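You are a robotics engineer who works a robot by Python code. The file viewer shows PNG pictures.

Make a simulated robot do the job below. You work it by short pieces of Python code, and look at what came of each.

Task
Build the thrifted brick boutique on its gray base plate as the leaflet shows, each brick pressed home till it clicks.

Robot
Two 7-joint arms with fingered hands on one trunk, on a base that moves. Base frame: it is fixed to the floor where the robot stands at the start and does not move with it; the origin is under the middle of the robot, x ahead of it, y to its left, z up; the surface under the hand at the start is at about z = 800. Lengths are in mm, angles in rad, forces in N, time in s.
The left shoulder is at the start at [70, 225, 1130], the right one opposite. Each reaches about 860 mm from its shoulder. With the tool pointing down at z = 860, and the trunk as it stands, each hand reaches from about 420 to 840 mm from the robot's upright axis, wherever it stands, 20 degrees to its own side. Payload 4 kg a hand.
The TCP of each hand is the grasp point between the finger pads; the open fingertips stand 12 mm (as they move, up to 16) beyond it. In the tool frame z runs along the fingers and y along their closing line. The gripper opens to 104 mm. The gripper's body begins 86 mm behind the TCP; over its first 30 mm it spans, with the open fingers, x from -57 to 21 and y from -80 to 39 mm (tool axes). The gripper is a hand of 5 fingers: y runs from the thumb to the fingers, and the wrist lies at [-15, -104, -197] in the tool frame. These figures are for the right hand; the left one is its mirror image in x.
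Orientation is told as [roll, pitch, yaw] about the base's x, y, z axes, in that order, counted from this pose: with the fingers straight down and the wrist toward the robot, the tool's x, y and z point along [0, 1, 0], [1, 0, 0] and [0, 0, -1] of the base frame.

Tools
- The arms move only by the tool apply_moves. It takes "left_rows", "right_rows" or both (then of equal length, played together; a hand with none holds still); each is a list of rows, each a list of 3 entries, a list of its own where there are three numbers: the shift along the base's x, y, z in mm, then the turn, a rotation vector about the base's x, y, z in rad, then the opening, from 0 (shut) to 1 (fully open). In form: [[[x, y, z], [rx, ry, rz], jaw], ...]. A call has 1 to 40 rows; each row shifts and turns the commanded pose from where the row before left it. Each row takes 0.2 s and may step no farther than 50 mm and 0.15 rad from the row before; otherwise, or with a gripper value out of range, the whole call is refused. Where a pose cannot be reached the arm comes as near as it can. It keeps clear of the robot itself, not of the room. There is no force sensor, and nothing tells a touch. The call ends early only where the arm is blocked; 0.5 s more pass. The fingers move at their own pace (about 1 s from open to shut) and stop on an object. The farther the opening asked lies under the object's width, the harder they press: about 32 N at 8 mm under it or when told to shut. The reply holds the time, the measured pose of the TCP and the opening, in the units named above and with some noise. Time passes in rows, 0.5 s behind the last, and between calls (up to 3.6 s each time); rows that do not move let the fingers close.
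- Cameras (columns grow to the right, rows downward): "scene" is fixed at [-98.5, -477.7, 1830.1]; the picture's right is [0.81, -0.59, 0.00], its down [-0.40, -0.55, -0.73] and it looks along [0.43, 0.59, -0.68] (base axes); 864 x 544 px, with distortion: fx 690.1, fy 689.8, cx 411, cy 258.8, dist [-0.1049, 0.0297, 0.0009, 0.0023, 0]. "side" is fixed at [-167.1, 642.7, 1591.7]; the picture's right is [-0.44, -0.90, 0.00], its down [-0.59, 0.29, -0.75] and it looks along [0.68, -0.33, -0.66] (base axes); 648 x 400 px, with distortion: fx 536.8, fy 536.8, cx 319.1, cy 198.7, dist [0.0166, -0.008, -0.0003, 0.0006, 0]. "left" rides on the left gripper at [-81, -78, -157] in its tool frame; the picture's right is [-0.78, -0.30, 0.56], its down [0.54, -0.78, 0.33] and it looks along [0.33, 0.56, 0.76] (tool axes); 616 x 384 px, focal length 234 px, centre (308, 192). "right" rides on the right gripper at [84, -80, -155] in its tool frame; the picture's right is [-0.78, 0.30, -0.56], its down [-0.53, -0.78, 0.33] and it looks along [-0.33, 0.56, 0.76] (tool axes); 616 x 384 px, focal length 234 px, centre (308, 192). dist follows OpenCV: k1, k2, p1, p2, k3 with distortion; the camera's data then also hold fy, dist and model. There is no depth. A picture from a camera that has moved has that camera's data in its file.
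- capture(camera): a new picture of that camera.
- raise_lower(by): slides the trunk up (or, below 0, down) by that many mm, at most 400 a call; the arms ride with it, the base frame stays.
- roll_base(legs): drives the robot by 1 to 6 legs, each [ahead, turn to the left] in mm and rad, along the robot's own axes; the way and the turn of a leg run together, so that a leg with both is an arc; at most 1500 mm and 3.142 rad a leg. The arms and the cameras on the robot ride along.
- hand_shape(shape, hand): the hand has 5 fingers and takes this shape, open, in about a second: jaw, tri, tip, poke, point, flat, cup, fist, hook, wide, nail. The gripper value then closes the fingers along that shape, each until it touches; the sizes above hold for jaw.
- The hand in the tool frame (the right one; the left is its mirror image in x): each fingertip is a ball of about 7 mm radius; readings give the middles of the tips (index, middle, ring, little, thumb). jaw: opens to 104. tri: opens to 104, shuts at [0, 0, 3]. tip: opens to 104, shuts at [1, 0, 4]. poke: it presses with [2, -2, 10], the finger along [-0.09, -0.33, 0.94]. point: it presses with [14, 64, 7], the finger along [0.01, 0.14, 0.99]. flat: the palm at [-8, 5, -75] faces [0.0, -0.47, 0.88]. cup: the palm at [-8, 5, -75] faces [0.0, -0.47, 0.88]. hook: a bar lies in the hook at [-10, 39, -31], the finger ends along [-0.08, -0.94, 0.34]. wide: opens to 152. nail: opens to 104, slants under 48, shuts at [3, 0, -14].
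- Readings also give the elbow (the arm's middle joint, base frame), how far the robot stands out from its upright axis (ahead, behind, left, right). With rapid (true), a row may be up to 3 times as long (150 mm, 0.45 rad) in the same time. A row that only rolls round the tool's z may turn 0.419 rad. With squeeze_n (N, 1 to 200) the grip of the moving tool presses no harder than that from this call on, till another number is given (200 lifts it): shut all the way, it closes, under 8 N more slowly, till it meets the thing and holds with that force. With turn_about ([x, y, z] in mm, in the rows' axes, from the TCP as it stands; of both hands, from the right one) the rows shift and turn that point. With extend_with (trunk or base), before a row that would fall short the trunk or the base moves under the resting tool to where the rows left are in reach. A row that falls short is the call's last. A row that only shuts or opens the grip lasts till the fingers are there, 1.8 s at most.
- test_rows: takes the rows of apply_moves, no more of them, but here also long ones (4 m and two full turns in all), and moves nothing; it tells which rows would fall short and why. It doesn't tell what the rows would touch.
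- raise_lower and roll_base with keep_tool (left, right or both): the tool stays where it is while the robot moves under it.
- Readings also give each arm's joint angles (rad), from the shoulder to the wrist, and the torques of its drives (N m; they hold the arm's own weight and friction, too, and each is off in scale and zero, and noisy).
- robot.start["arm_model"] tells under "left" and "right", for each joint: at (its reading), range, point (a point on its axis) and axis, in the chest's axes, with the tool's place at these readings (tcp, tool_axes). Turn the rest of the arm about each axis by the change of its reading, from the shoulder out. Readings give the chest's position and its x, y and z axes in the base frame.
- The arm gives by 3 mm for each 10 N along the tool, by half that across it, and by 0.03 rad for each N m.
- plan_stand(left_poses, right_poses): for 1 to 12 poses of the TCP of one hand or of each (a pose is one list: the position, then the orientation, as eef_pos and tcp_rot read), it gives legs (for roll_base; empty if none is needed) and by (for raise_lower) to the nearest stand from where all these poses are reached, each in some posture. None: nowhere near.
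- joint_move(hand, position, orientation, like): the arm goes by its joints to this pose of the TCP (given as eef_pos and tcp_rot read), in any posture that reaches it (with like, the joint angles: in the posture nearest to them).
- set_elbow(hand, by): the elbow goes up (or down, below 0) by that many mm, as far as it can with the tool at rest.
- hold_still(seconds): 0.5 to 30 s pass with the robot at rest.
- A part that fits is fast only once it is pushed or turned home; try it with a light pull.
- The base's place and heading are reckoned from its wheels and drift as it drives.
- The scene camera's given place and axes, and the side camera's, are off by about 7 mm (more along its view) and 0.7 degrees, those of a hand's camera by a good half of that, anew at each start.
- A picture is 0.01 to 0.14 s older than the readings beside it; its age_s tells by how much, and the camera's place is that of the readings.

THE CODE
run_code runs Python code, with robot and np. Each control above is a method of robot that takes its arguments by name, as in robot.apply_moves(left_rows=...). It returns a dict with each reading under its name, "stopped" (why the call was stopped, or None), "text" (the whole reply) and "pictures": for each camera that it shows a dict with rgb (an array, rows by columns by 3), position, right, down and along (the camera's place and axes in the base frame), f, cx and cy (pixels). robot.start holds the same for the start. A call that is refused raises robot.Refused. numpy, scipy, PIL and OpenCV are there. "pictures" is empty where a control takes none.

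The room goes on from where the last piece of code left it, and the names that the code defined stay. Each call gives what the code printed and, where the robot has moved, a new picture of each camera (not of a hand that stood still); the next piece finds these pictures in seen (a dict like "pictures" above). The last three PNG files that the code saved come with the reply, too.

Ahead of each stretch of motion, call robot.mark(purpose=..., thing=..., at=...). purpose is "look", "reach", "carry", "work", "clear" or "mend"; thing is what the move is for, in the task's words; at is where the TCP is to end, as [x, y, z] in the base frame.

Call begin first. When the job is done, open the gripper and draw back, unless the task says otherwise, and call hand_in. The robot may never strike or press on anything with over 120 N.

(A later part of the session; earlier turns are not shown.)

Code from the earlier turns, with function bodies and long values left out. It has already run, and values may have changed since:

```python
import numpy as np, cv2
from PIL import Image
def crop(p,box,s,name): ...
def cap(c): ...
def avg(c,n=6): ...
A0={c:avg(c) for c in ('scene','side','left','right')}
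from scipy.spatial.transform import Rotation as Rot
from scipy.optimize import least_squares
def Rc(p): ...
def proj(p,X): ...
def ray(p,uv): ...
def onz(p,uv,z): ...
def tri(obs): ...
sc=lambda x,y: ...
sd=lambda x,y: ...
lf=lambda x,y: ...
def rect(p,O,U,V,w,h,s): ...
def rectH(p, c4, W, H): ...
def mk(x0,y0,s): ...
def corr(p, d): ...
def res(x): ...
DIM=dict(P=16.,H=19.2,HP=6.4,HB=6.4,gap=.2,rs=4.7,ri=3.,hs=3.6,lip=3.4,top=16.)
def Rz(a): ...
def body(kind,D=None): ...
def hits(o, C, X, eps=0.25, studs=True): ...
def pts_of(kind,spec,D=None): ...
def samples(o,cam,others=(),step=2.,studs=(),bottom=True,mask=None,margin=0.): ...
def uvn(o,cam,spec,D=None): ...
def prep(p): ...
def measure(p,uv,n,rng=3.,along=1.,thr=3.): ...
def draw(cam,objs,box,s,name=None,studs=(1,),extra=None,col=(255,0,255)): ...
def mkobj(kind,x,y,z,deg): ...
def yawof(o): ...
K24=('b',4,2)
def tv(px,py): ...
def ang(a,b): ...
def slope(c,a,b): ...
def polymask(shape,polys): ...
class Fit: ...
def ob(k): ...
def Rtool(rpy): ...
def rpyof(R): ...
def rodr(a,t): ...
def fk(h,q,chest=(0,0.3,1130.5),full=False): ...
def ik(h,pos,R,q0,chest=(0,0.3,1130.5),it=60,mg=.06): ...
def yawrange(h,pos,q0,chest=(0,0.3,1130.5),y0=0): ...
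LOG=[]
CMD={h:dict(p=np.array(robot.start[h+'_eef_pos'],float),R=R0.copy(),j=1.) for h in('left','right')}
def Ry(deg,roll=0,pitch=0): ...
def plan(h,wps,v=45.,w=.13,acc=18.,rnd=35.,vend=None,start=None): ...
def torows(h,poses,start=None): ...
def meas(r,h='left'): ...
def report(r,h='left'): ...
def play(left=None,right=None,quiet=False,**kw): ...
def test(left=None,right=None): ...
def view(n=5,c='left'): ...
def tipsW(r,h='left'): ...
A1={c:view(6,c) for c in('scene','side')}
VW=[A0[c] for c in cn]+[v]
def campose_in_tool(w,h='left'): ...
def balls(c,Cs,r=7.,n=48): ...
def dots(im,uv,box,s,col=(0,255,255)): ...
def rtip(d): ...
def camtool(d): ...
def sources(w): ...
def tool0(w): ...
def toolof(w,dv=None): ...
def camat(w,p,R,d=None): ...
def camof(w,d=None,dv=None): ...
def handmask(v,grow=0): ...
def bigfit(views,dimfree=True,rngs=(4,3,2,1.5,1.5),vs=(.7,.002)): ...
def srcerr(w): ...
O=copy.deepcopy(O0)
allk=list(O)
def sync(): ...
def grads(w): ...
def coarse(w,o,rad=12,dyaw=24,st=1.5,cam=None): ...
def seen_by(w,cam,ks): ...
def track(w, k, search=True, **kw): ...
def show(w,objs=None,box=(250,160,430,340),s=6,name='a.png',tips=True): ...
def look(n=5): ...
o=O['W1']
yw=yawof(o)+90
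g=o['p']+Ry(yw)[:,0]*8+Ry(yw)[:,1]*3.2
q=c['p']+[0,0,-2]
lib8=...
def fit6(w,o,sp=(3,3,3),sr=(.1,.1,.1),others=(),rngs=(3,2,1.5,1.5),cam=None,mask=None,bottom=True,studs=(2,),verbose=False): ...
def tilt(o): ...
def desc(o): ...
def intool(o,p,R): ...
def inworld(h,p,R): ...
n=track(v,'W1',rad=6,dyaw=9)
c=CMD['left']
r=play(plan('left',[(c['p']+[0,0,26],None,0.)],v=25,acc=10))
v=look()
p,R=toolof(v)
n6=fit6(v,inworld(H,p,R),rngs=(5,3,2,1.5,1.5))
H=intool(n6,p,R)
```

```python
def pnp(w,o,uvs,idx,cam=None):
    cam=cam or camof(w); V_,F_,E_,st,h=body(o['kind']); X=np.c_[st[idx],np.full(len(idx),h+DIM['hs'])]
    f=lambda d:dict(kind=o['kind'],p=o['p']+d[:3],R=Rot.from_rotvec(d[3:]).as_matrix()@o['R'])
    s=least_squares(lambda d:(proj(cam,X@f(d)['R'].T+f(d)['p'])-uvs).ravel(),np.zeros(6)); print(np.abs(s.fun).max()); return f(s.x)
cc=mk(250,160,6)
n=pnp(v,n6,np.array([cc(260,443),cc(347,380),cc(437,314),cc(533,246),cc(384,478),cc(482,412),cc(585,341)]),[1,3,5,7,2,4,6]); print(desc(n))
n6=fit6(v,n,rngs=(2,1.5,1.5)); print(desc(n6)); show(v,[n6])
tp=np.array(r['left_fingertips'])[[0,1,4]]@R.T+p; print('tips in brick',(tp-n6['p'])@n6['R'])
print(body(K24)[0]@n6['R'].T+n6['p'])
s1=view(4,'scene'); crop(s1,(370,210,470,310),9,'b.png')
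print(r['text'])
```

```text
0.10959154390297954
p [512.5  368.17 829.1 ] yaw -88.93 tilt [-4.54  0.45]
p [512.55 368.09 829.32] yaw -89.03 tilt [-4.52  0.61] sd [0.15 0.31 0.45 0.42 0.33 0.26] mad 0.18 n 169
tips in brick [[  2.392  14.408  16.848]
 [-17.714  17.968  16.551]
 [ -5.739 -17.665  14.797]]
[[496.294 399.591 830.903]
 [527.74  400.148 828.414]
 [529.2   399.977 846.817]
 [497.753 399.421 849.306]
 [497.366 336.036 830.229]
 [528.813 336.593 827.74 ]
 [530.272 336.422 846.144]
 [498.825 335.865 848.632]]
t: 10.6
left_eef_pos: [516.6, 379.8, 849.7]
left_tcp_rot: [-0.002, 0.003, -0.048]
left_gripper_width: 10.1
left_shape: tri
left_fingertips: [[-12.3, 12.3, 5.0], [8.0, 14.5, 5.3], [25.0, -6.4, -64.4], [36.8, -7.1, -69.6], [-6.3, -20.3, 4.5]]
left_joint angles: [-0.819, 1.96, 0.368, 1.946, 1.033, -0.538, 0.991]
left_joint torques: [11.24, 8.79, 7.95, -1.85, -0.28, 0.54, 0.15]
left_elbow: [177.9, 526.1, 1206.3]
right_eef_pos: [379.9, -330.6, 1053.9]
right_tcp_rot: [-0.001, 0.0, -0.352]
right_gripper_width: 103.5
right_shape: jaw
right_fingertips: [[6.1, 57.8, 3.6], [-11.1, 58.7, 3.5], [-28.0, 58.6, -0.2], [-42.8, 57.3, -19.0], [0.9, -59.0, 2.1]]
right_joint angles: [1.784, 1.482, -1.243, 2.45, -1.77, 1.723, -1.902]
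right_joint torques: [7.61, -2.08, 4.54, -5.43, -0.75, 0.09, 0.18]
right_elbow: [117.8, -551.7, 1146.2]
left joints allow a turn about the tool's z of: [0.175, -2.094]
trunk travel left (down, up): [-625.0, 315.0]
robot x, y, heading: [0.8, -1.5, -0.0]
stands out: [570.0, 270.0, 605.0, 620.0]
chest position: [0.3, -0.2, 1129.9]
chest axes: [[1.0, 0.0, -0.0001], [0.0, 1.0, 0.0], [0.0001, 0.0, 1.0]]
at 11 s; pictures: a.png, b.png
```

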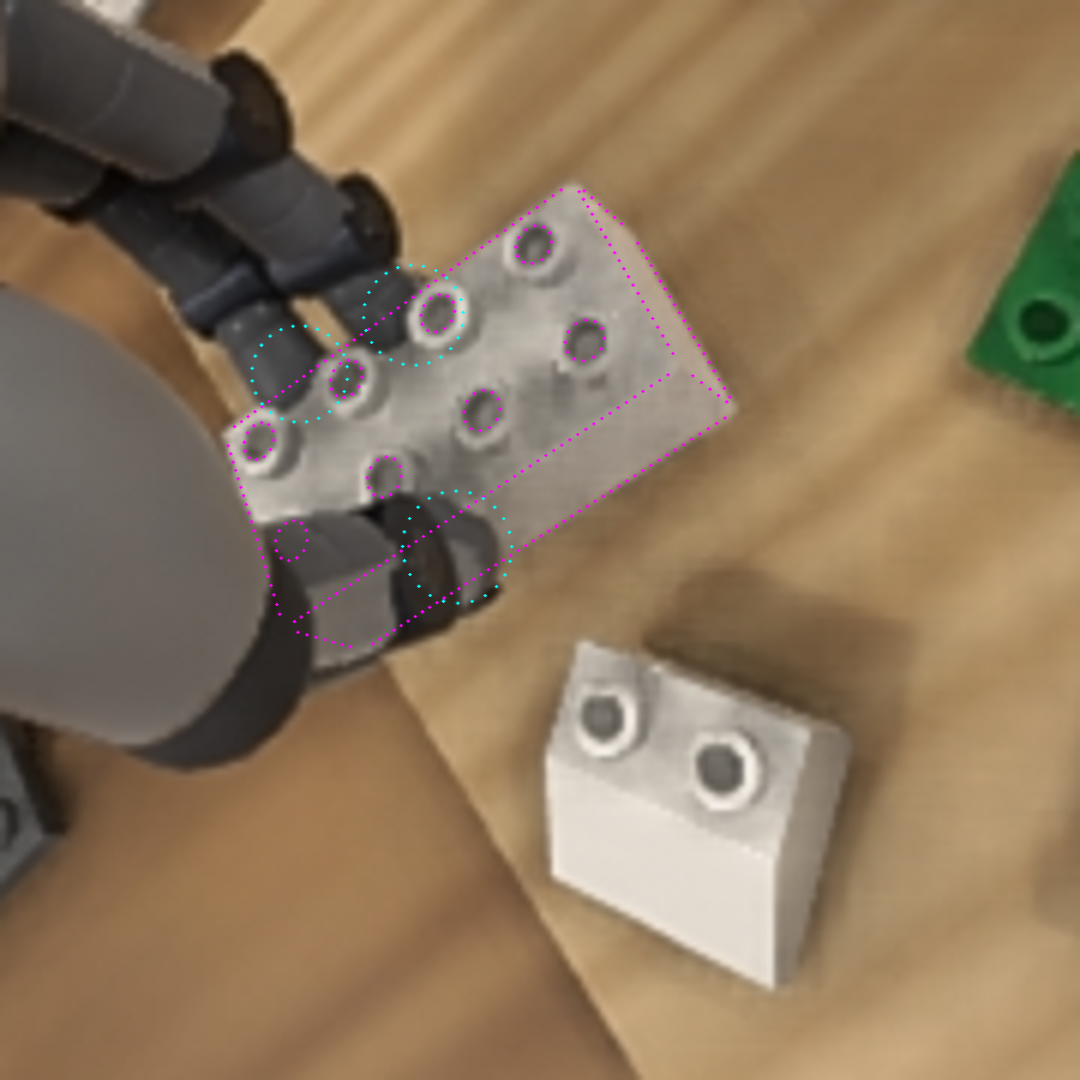

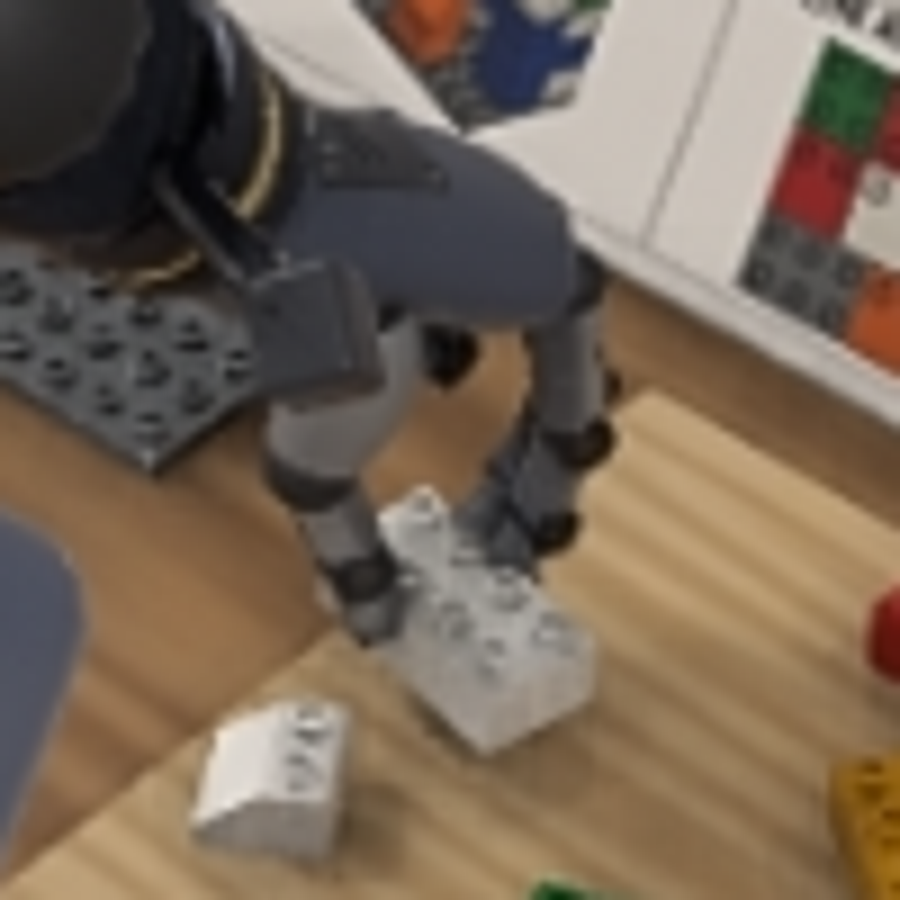

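```python
c=CMD['left']; q=c['p']+[9,0,-20.8]
robot.mark(purpose='mend',thing='white 2x4 brick',at=[float(a) for a in q])
r=play(plan('left',[(q,None,0.)],v=15,acc=8,vend=3)+[(q,c['R'],.43)],squeeze_n=10)
O['W1'].update(mkobj(K24,522,368,O['Y']['p'][2],-90)); O['W1']['on']='board'
v=look(); n=track(v,'W1'); show(v); print(srcerr(v)); p,R=toolof(v); print('brick in tool',(n['p']-p)@R)
```

```text
t 12.5 stop None | pos [525.9 378.3 828.2] err [ 0.7  -0.32 -1.5 ] fk err [ 0.15 -0.71 -0.53] rot err [-0.004  0.003 -0.001] w 44.4 chest [0.2, -0.3, 1129.9]
   q [-0.932, 1.997, 0.415, 1.897, 0.96, -0.492, 1.072] tips [[-8.7, 28.1, 3.9], [9.2, 29.5, 4.7], [24.4, -6.8, -55.9], [36.3, -8.0, -62.4], [0.3, -31.7, 2.9]]
n 1408 mad 0.187
W1 moved [-0.  1.] -5.31 now [522.   369.   807.93] -95.31 dv [-0.786 -0.151  0.272 -0.001  0.001  0.   ]
  mads {'Y': 0.17, 'W2': 0.14, 'B22a': 0.43, 'G1': 0.25, 'OS': 0.2, 'RS2': 0.19, 'WS1': 0.17, 'W1': 0.17}
[[ 1.1  0.5 -0.6  0.5 -0.1 -0.2]
 [ 0.6  0.1  0.4  1.8 -2.4  0.1]
 [ 0.7 -0.1 -0.6  1.3 -0.2  0.1]
 [ 0.4  0.8  0.9  4.3 -3.3  0.5]]
brick in tool [-8.865 -2.293 20.919]
at 13 s; pictures: scene, left, side, a.png
```

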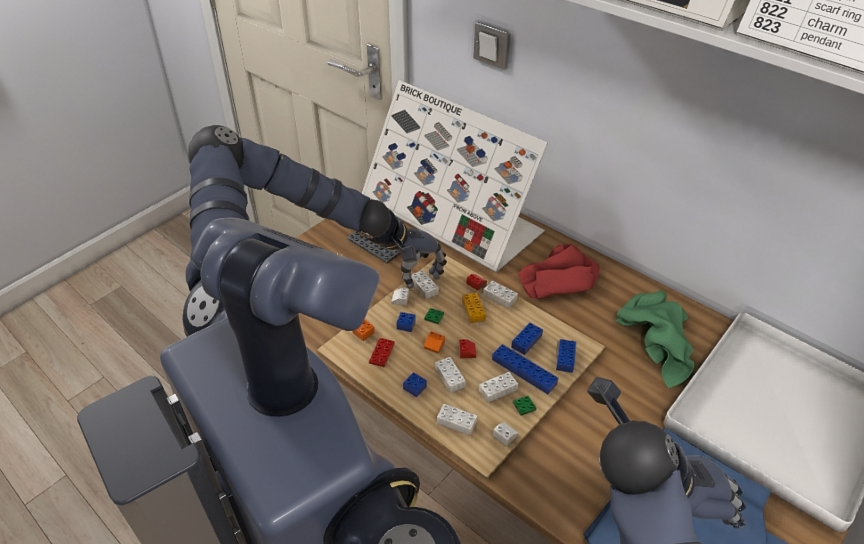

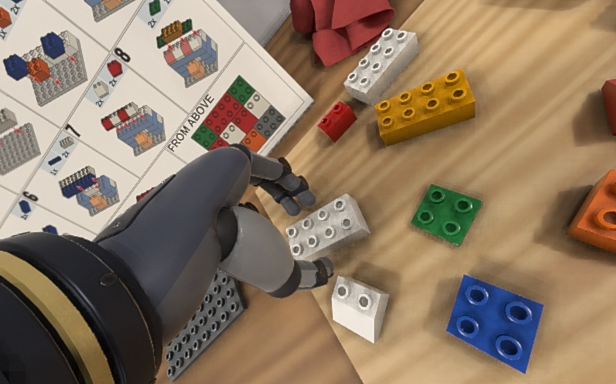

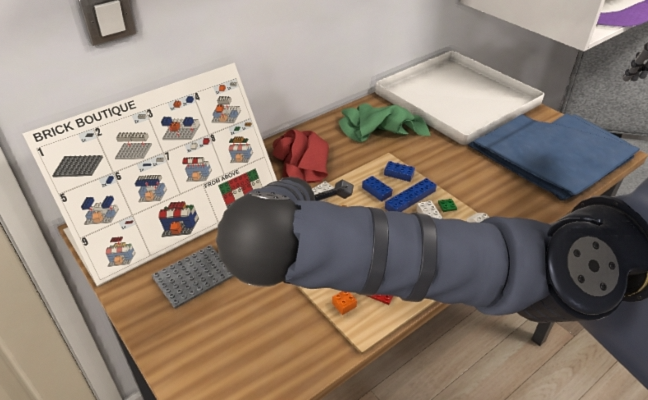

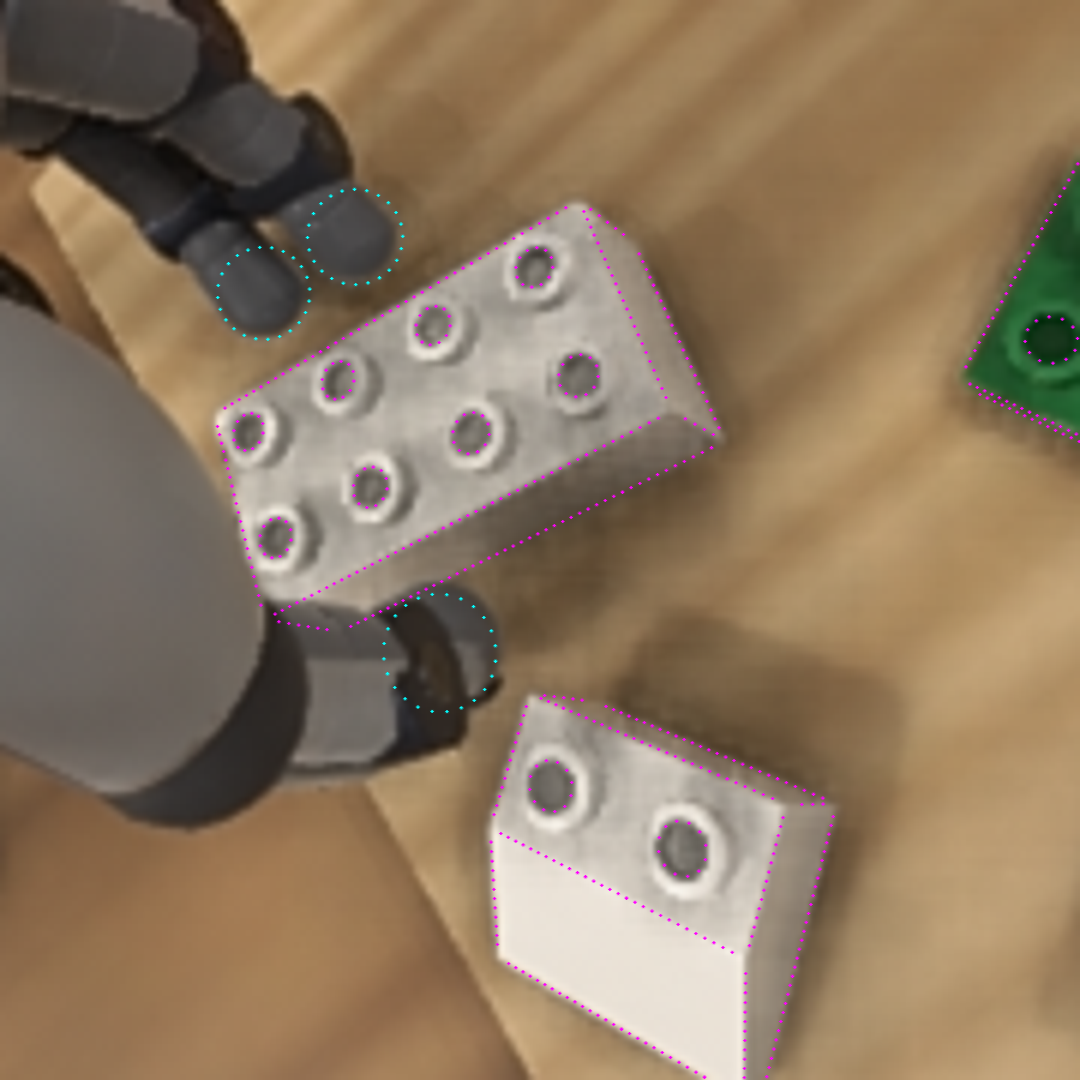

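```python
o=O['W1']; yw=yawof(o)+90; g=o['p']+Ry(yw)[:,0]*0+Ry(yw)[:,1]*2.2; g[2]=823.5
robot.mark(purpose='reach',thing='white 2x4 brick',at=[float(a) for a in g])
r=play(plan('left',[(g,Ry(yw),.43)],v=15,acc=8,vend=3)+[(g,Ry(yw),0.)],squeeze_n=10)
v=look(); n=track(v,'W1',rad=6,dyaw=9); p,R=toolof(v); print('brick in tool',(n['p']-p)@R); print(srcerr(v))
n6=fit6(v,n); print(desc(n6)); show(v,[n6])
def tipsin(w,o):
    p,R=toolof(w); return ((np.array(w['read']['left_fingertips'])[[0,1,4]]@R.T+p-o['p'])@o['R']).round(1).tolist()
print(tipsin(v,n6))
```

```text
t 14.7 stop None | pos [525.8 367.2 827.1] err [ 1.61 -1.6   3.6 ] fk err [ 2.11 -2.21  3.79] rot err [-0.003 -0.004 -0.003] w 13.8 chest [-0.1, -0.7, 1130.0]
   q [-0.949, 2.018, 0.421, 1.899, 0.953, -0.463, 1.059] tips [[-9.4, 15.9, 5.1], [7.6, 17.2, 5.3], [25.8, -8.5, -56.2], [37.2, -8.3, -61.7], [0.6, -22.1, 5.2]]
n 1445 mad 0.206
W1 moved [ 2.83 -0.42] -1.81 now [524.82 368.58 807.93] -97.12 dv [-0.082  1.064  0.489  0.002  0.003 -0.   ]
  mads {'Y': 0.15, 'W2': 0.17, 'B24a': 0.21, 'B22a': 0.45, 'G1': 0.34, 'OS': 0.24, 'RS1': 0.3, 'RS2': 0.23, 'WS1': 0.26, 'W1': 0.13}
brick in tool [ 0.884 -1.227 19.253]
[[-0.2 -0.4 -0.1 -2.3 -3.7  1. ]
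 [ 0.3 -1.   0.1 -0.6 -2.9 -0.5]
 [ 0.1 -1.8 -1.5 -3.1 -2.3  0.3]
 [-1.8  1.2 -3.7  1.1 -0.   4.3]]
p [524.98 368.65 807.73] yaw -97.17 tilt [0.09 0.02] sd [0.22 0.34 0.52 0.45 0.35 0.25] mad 0.12 n 153
[[9.9, 17.3, 14.3], [-7.2, 18.1, 14.1], [0.9, -21.0, 14.3]]
at 15 s; pictures: scene, left, side, a.png
```

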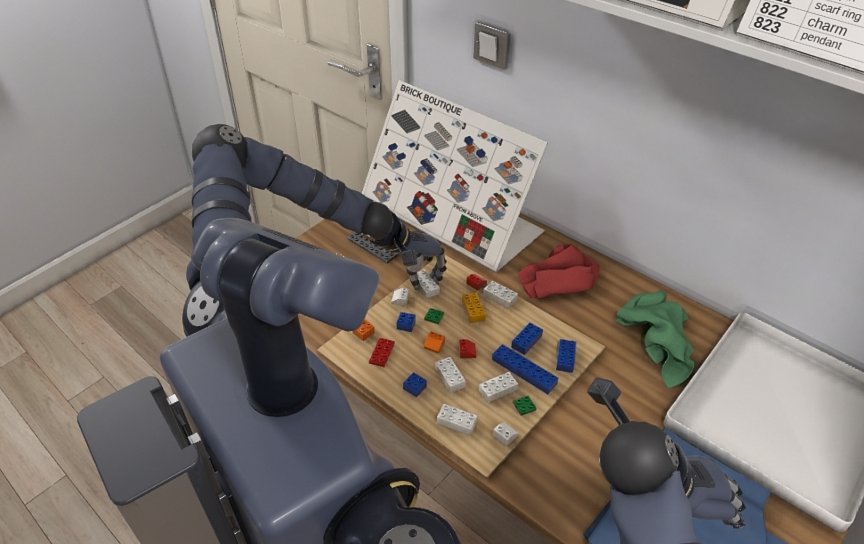

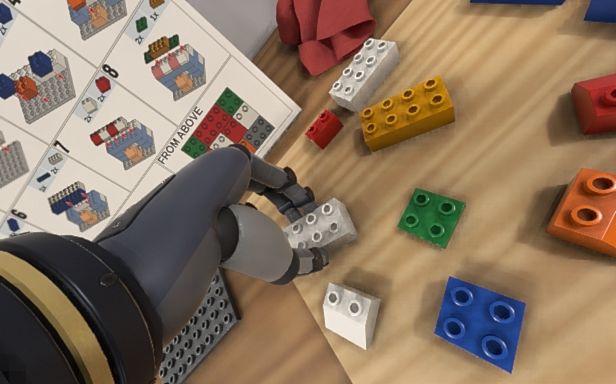

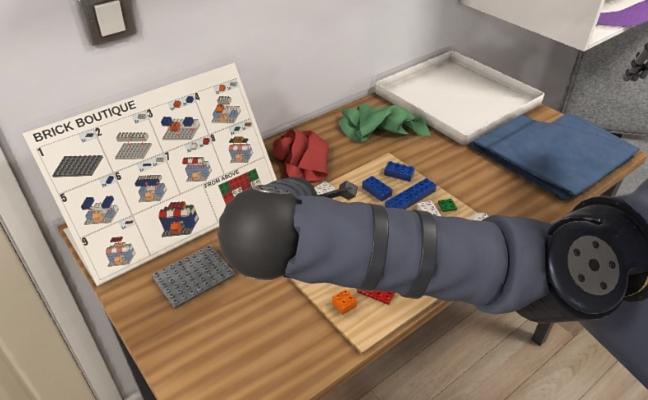

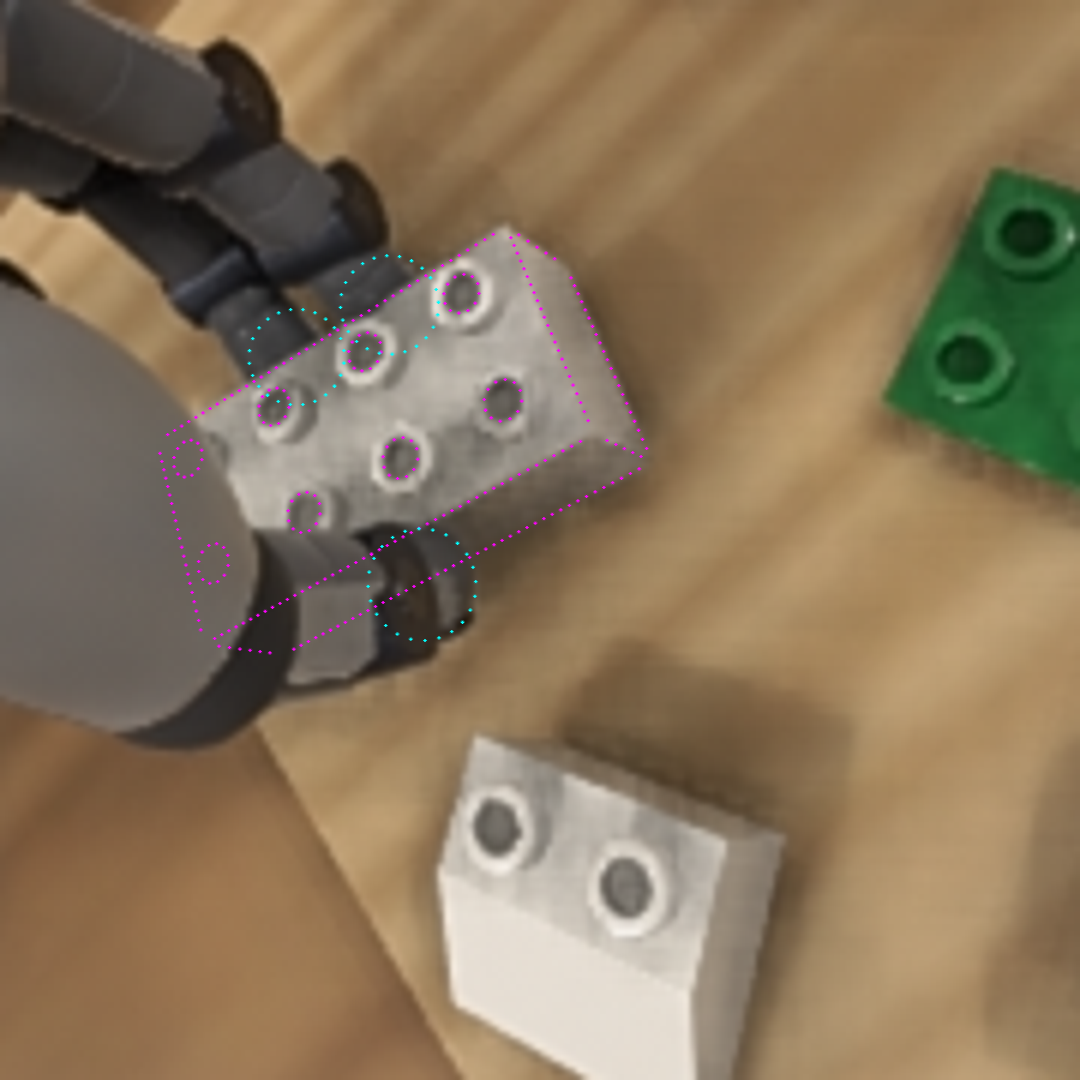

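```python
def tipcrop(w,r,h,s=10,pad=18,idx=(0,1,4),objs=()):
    c=camof(w); T=tipsW(r,h)[list(idx)]; uv=proj(c,T); m=uv.mean(0); box=(int(m[0]-35),int(m[1]-35),int(m[0]+35),int(m[1]+35))
    im=draw(c,list(objs),box,7,studs=()); dots(im,balls(c,T,n=12),box,7); return im
s1=view(6,'scene'); s2=view(6,'side')
ims=[tipcrop(A0['scene'],robot.start,'left'),tipcrop(A0['scene'],robot.start,'right'),tipcrop(A0['side'],robot.start,'right'),
     tipcrop(A1['scene'],A1['scene']['read'],'left'),tipcrop(A1['side'],A1['side']['read'],'right'),tipcrop(s1,r,'left',objs=[n6])]
Image.fromarray(np.vstack([np.hstack(ims[:3]),np.hstack(ims[3:])])).save('a.png')
crop(v,(260,160,380,290),9,'b.png')
crop(s1,(395,245,455,305),16,'c.png')
print(r['text'])
```

```text
t: 14.7
left_eef_pos: [525.8, 367.2, 827.1]
left_tcp_rot: [-0.003, -0.004, -0.096]
left_gripper_width: 13.8
left_shape: tri
left_fingertips: [[-9.4, 15.9, 5.1], [7.6, 17.2, 5.3], [25.8, -8.5, -56.2], [37.2, -8.3, -61.7], [0.6, -22.1, 5.2]]
left_joint angles: [-0.949, 2.018, 0.421, 1.899, 0.953, -0.463, 1.059]
left_joint torques: [7.32, 6.09, 4.1, -0.28, 0.17, -0.11, 0.06]
left_elbow: [202.7, 521.3, 1201.2]
right_eef_pos: [379.4, -331.1, 1053.8]
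right_tcp_rot: [-0.001, 0.0, -0.352]
right_gripper_width: 103.5
right_shape: jaw
right_fingertips: [[6.1, 57.8, 3.6], [-11.1, 58.7, 3.5], [-28.0, 58.6, -0.2], [-42.8, 57.3, -19.0], [0.9, -59.0, 2.1]]
right_joint angles: [1.784, 1.482, -1.243, 2.45, -1.77, 1.721, -1.902]
right_joint torques: [7.26, -1.7, 4.21, -5.39, -0.76, 0.1, 0.18]
right_elbow: [115.0, -553.0, 1144.1]
left joints allow a turn about the tool's z of: [0.175, -1.745]
trunk travel left (down, up): [-625.0, 315.0]
robot x, y, heading: [0.8, -1.5, -0.0]
stands out: [582.0, 270.0, 597.0, 621.0]
chest position: [-0.1, -0.7, 1130.0]
chest axes: [[1.0, -0.0001, 0.0003], [0.0001, 1.0, 0.0005], [-0.0003, -0.0005, 1.0]]
at 15 s; pictures: a.png, b.png, c.png
```

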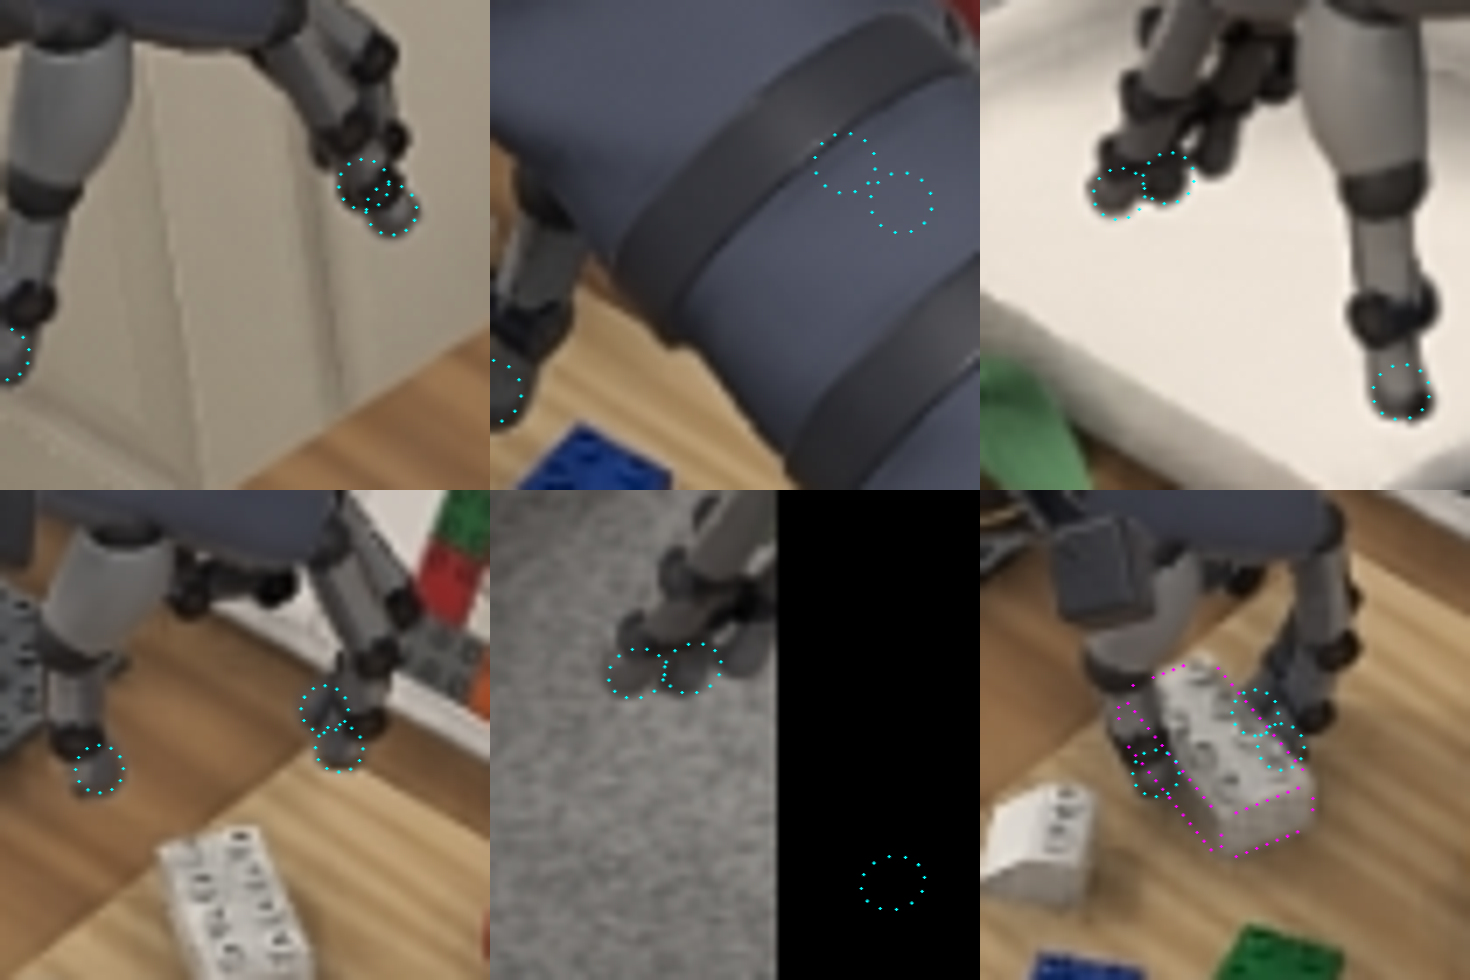

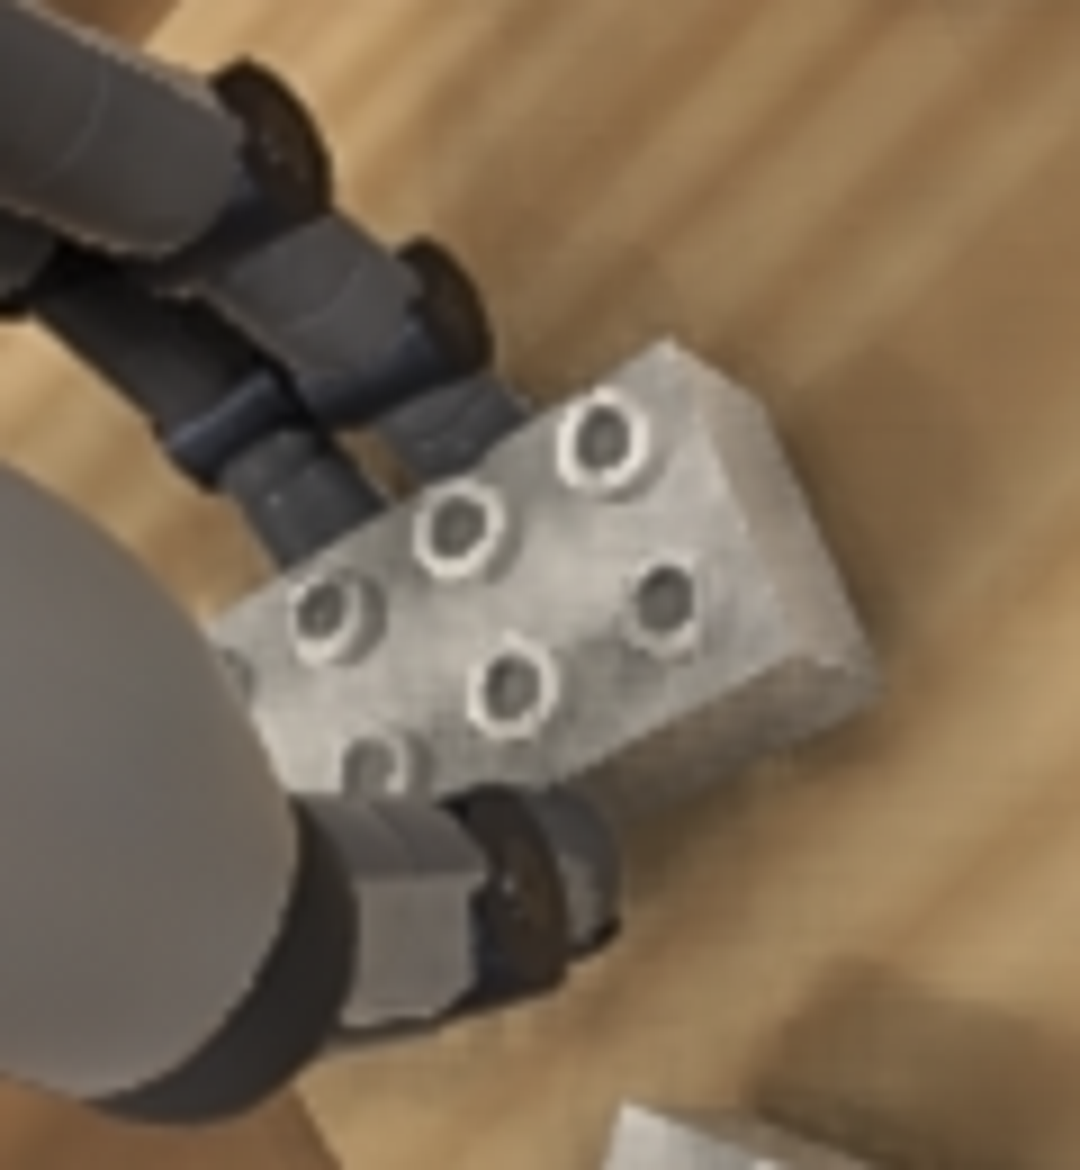

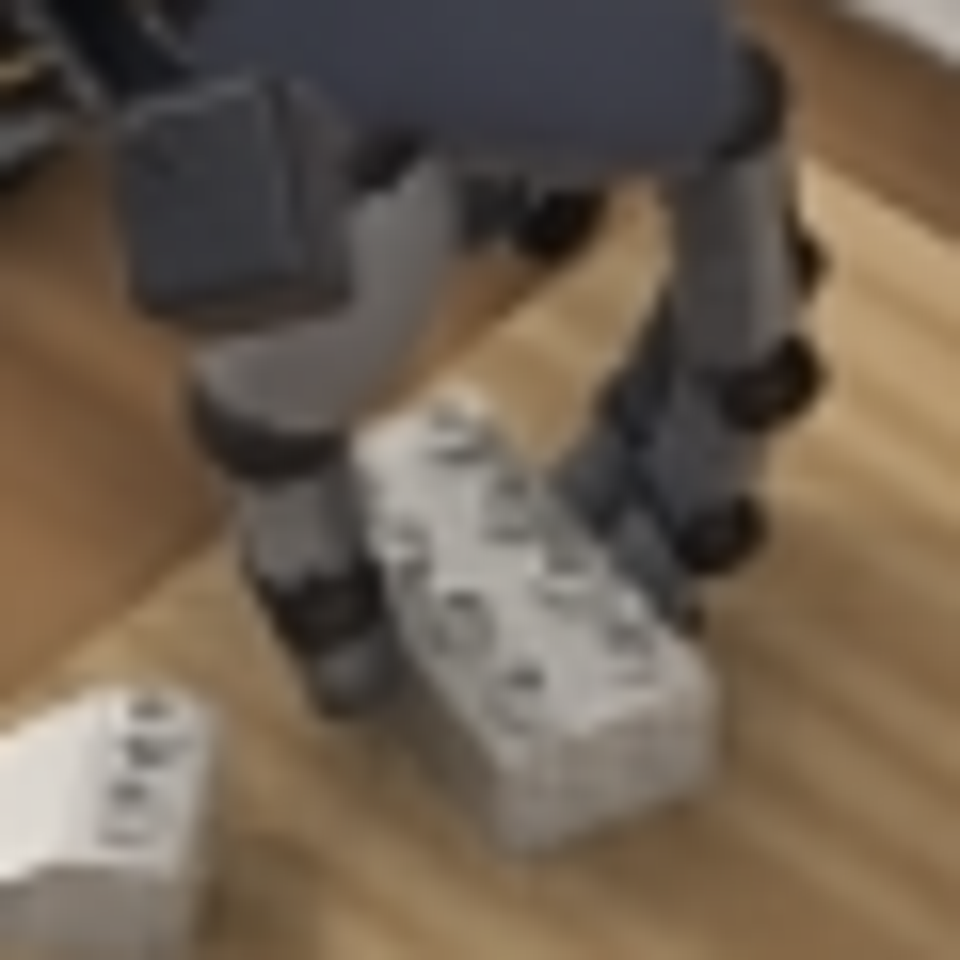

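```python
H=intool(n6,p,R); O['W1']['on']='hand'
robot.mark(purpose='carry',thing='white 2x4 brick',at=[565,600,826])
c=CMD['left']
r=play([(c['p'],c['R'],.25)]+plan('left',[(c['p']+[0,2,26],None,.25)],v=25,acc=10,start=dict(c,j=.25)))
def held(w,H,**kw):
    p,R=toolof(w); o=inworld(H,p,R); o=coarse(w,o,rad=4.5,dyaw=9); n=fit6(w,o,sp=(3,3,2),**kw); h=intool(n,p,R)
    print('held',desc(n)); print('   in tool',h['p'].round(2),'tips in brick',tipsin(w,n)); return n,h
v=look(); n6,H=held(v,H); show(v,[n6])
```

```text
t 16.5 stop None | pos [524.8 370.  848.3] err [ 0.61 -0.8  -1.2 ] fk err [ 0.09 -1.19 -0.7 ] rot err [-0.003  0.003 -0.003] w 25.7 chest [0.3, -0.3, 1129.9]
   q [-0.84, 2.016, 0.363, 1.92, 1.066, -0.482, 0.967] tips [[-8.4, 19.9, 4.5], [7.9, 19.9, 3.8], [25.8, -8.5, -56.2], [35.8, -8.1, -61.4], [-0.3, -21.0, 3.1]]
held p [518.35 375.09 829.38] yaw -100.62 tilt [0.1 0.5] sd [0.42 0.38 0.77 0.64 0.67 0.41] mad 0.49 n 157
   in tool [ 4.95 -6.31 19.43] tips in brick [[10.8, 27.4, 14.9], [-5.4, 25.9, 15.4], [6.3, -14.1, 16.5]]
at 16 s; pictures: scene, left, side, a.png
```

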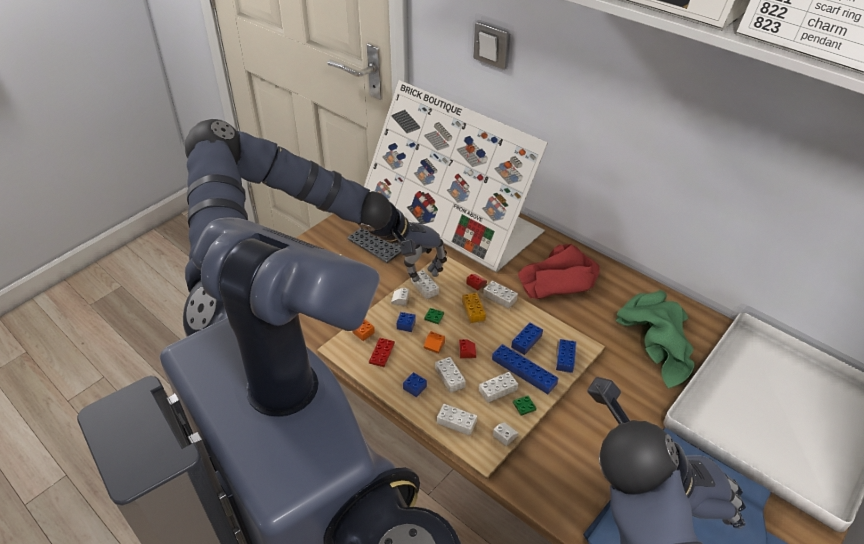

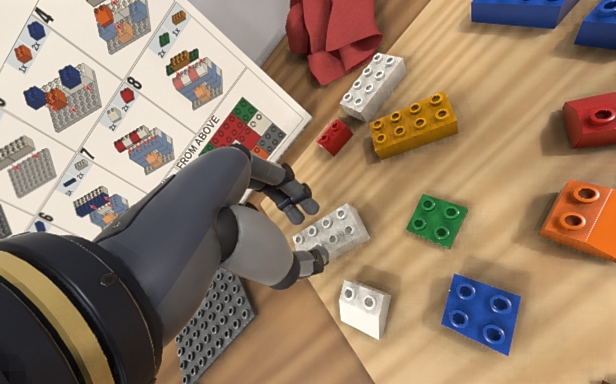

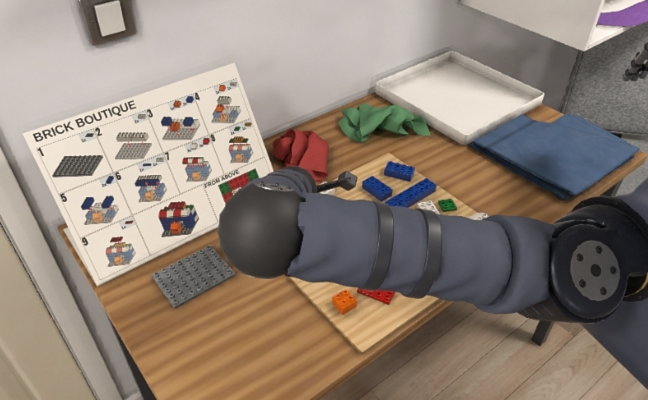

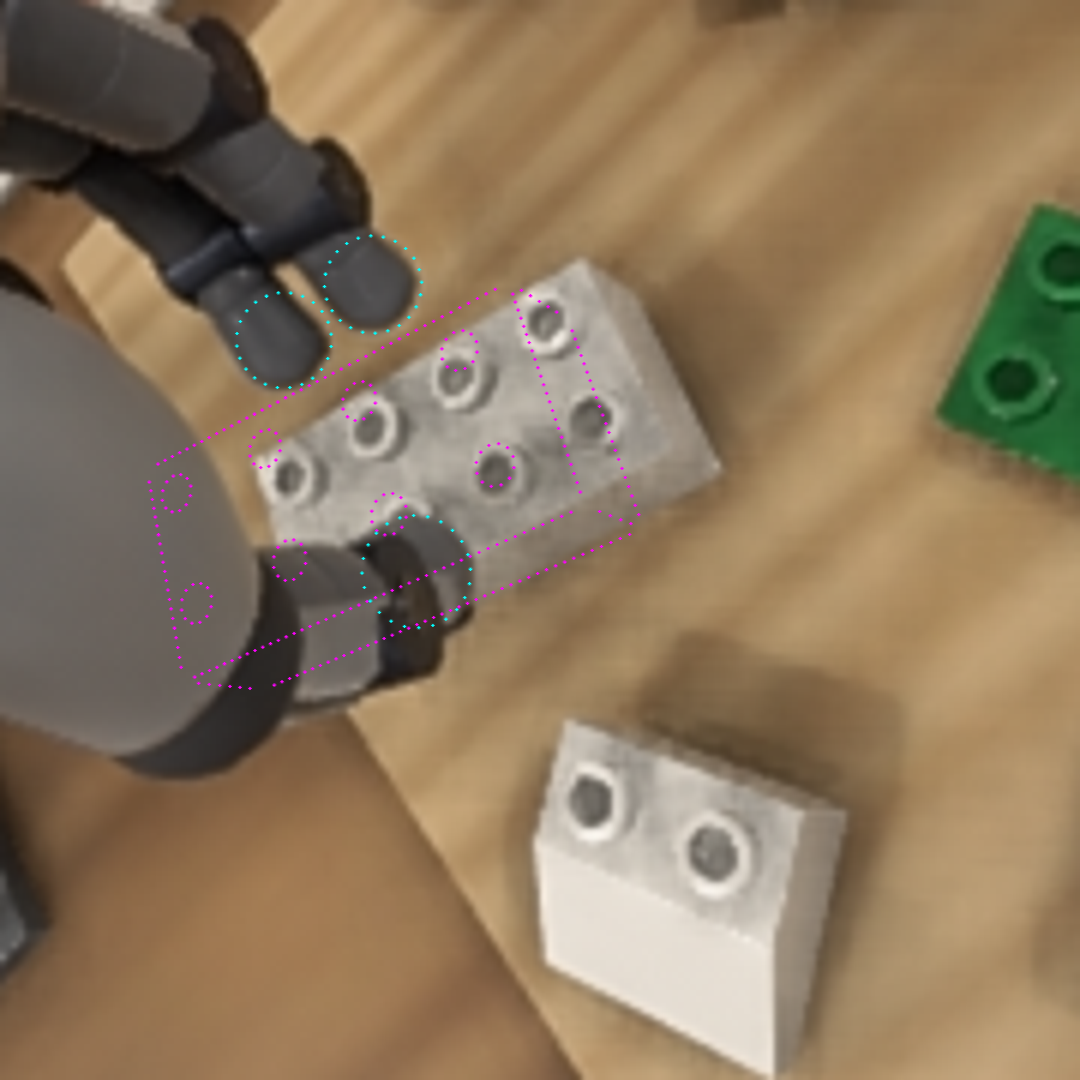

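```python
O['W1']['on']='board'
n=track(v,'W1'); show(v); print(srcerr(v))
print(r['text'])
for c_,r_ in LOG[-7:]: print(r_['t'],round(c_['left']['j']*104,1),r_['left_gripper_width'],r_['left_fingertips'])
```

```text
n 1569 mad 0.189
W1 moved [-1.14  0.12] 1.08 now [523.68 368.7  807.93] -96.03 dv [ 0.17   0.479  0.245  0.001  0.003 -0.001]
  mads {'Y': 0.14, 'W2': 0.16, 'B24a': 0.16, 'B22a': 0.44, 'G1': 0.31, 'OS': 0.18, 'RS1': 0.24, 'RS2': 0.19, 'WS1': 0.24, 'W1': 0.14}
[[ 0.4 -0.1 -0.7 -1.7 -2.8  1.4]
 [-0.1 -0.5 -0.2  0.2 -2.5  0.1]
 [-0.8 -0.9  0.3 -1.5 -2.4  0.6]
 [-0.2  0.7  0.5  1.  -6.1  4.7]]
t: 16.5
left_eef_pos: [524.8, 370.0, 848.3]
left_tcp_rot: [-0.003, 0.003, -0.096]
left_gripper_width: 25.7
left_shape: tri
left_fingertips: [[-8.4, 19.9, 4.5], [7.9, 19.9, 3.8], [25.8, -8.5, -56.2], [35.8, -8.1, -61.4], [-0.3, -21.0, 3.1]]
left_joint angles: [-0.84, 2.016, 0.363, 1.92, 1.066, -0.482, 0.967]
left_joint torques: [12.03, 8.33, 7.49, -1.68, -0.19, 0.51, 0.06]
left_elbow: [193.5, 522.5, 1215.6]
right_eef_pos: [379.8, -330.7, 1053.9]
right_tcp_rot: [-0.001, 0.0, -0.352]
right_gripper_width: 103.5
right_shape: jaw
right_fingertips: [[6.1, 57.8, 3.6], [-11.1, 58.7, 3.5], [-28.0, 58.6, -0.2], [-42.8, 57.3, -19.0], [0.9, -59.0, 2.1]]
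right_joint angles: [1.784, 1.482, -1.243, 2.45, -1.77, 1.723, -1.902]
right_joint torques: [7.58, -1.89, 4.43, -5.51, -0.76, 0.11, 0.19]
right_elbow: [116.5, -550.9, 1145.1]
left joints allow a turn about the tool's z of: [0.175, -2.094]
trunk travel left (down, up): [-625.0, 315.0]
robot x, y, heading: [0.8, -1.5, -0.0]
stands out: [584.0, 270.0, 598.0, 620.0]
chest position: [0.3, -0.3, 1129.9]
chest axes: [[1.0, 0.0, -0.0001], [0.0, 1.0, 0.0], [0.0001, 0.0, 1.0]]
6.4 45.8 46.6 [[-8.6, 30.1, 4.8], [8.8, 30.5, 4.4], [25.2, -6.5, -55.5], [35.7, -7.7, -62.3], [0.5, -31.0, 3.3]]
8.0 42.1 42.2 [[-9.2, 28.3, 4.5], [9.0, 28.7, 3.6], [25.2, -6.5, -55.5], [35.7, -7.7, -62.3], [0.1, -28.8, 3.0]]
9.3 0.0 17.2 [[-9.1, 16.2, 4.9], [9.4, 17.0, 5.2], [25.0, -7.2, -54.8], [35.7, -7.7, -62.3], [-0.4, -22.8, 3.9]]
10.6 0.0 10.1 [[-12.3, 12.3, 5.0], [8.0, 14.5, 5.3], [25.0, -6.4, -64.4], [36.8, -7.1, -69.6], [-6.3, -20.3, 4.5]]
12.5 44.7 44.4 [[-8.7, 28.1, 3.9], [9.2, 29.5, 4.7], [24.4, -6.8, -55.9], [36.3, -8.0, -62.4], [0.3, -31.7, 2.9]]
14.7 0.0 13.8 [[-9.4, 15.9, 5.1], [7.6, 17.2, 5.3], [25.8, -8.5, -56.2], [37.2, -8.3, -61.7], [0.6, -22.1, 5.2]]
16.5 26.0 25.7 [[-8.4, 19.9, 4.5], [7.9, 19.9, 3.8], [25.8, -8.5, -56.2], [35.8, -8.1, -61.4], [-0.3, -21.0, 3.1]]
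at 16 s; pictures: a.png
```

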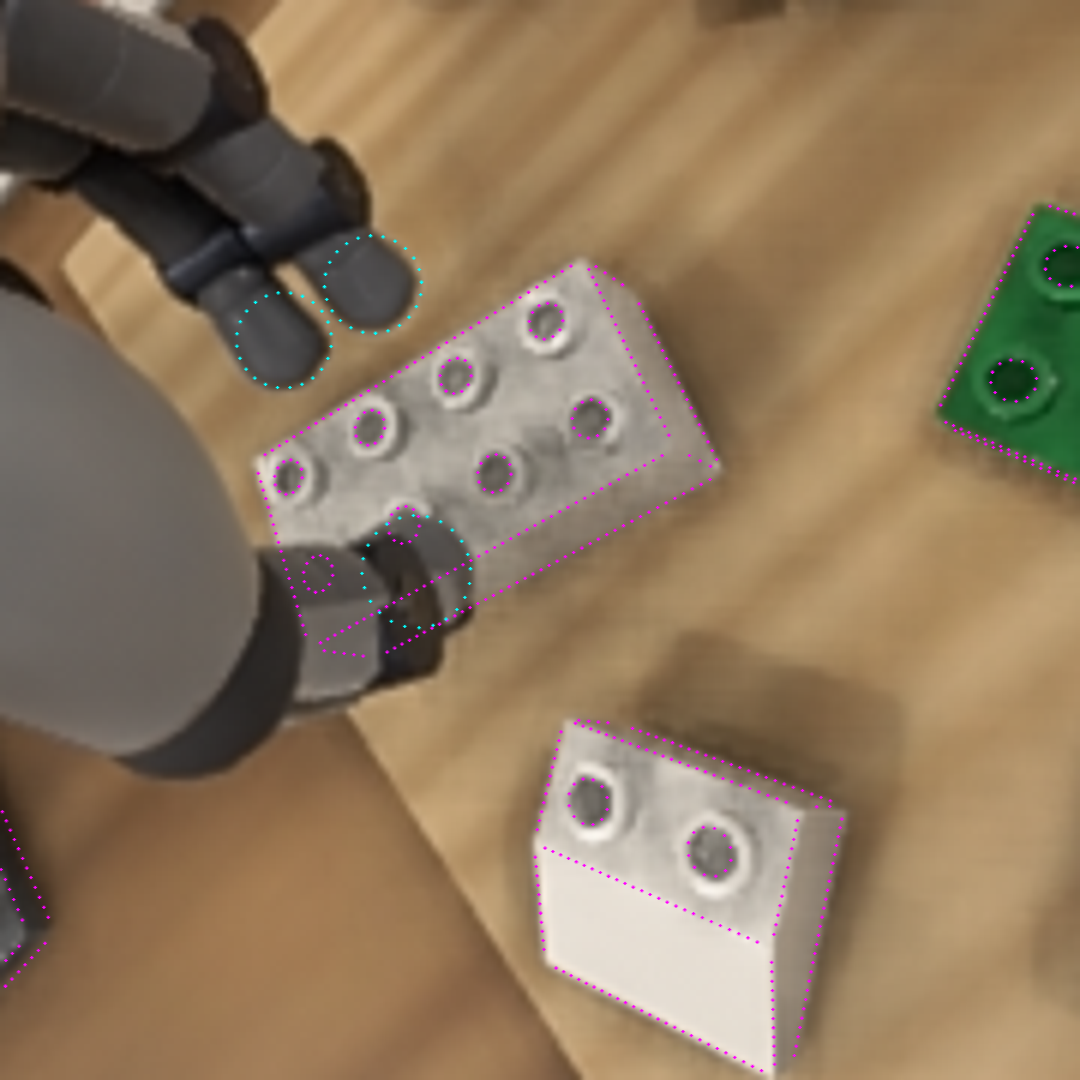

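```python
o=O['W1']; yw=yawof(o)+90; g=o['p']+Ry(yw)[:,1]*.5; g[2]=822.5
robot.mark(purpose='mend',thing='white 2x4 brick',at=[float(a) for a in g])
r=play(plan('left',[((g[0],g[1],843),Ry(yw),.42),(g,None,.42)],v=15,acc=6,vend=3))
v=look(); n=track(v,'W1',rad=3,dyaw=6); print(tipsin(v,n)); crop(v,(270,170,370,290),7,'a.png')
r=play([(g,Ry(yw),.25)],squeeze_n=10)
v=look(); n=track(v,'W1',rad=3,dyaw=6); print(tipsin(v,n)); crop(v,(270,170,370,290),7,'b.png'); print(srcerr(v)); print(r['left_joint torques'])
```

```text
t 17.8 stop None | pos [526.1 368.2 822. ] err [ 1.92 -0.45 -0.5 ] fk err [ 0.1  -0.52 -1.17] rot err [-0.001  0.003  0.   ] w 41.1 chest [0.4, -0.3, 1129.9]
   q [-0.96, 2.019, 0.415, 1.894, 0.948, -0.45, 1.056] tips [[-8.8, 29.3, 3.7], [8.2, 28.8, 4.2], [25.8, -8.5, -56.2], [35.8, -8.1, -61.4], [0.6, -28.7, 3.3]]
n 1459 mad 0.207
W1 moved [ 0.   -0.02] 0.04 now [523.69 368.68 807.93] -95.99 dv [-0.585  0.413  0.376  0.003  0.002 -0.001]
  mads {'Y': 0.15, 'W2': 0.17, 'B22a': 0.4, 'G1': 0.27, 'OS': 0.23, 'RS1': 0.33, 'RS2': 0.19, 'WS1': 0.32, 'W1': 0.15}
[[9.0, 29.9, 9.9], [-8.0, 29.4, 9.4], [-0.5, -28.1, 10.6]]
t 18.9 stop None | pos [524.1 368.5 824.8] err [-0.08 -0.15  2.3 ] fk err [ 0.49 -0.99  0.92] rot err [-0.003  0.001  0.   ] w 26.1 chest [-0.1, -0.6, 1130.0]
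   q [-0.955, 2.019, 0.415, 1.895, 0.951, -0.452, 1.054] tips [[-8.2, 20.3, 3.6], [8.9, 20.1, 3.0], [25.3, -6.1, -57.8], [36.0, -7.8, -63.8], [0.2, -17.3, 1.9]]
n 1423 mad 0.204
W1 moved [ 2.46 -0.26] -0.47 now [526.15 368.42 807.93] -96.46 dv [-0.331  0.563 -0.067  0.003  0.002  0.   ]
  mads {'Y': 0.14, 'W2': 0.16, 'B22a': 0.39, 'G1': 0.29, 'OS': 0.22, 'RS1': 0.31, 'RS2': 0.19, 'WS1': 0.3, 'W1': 0.15}
[[8.6, 18.5, 12.2], [-8.5, 18.1, 12.8], [0.5, -19.2, 14.0]]
[[-0.1  0.5  1.  -3.5 -2.4 -0.5]
 [ 0.5 -0.4 -0.4 -1.7 -2.6  0.1]
 [ 0.7 -1.8 -0.4 -3.6 -1.4  0. ]
 [-0.   0.6 -1.3 -0.7 -3.7 -0.7]]
[9.63, 6.02, 5.75, -0.69, 0.01, 0.16, 0.12]
at 19 s; pictures: scene, left, side, a.png, b.png
```

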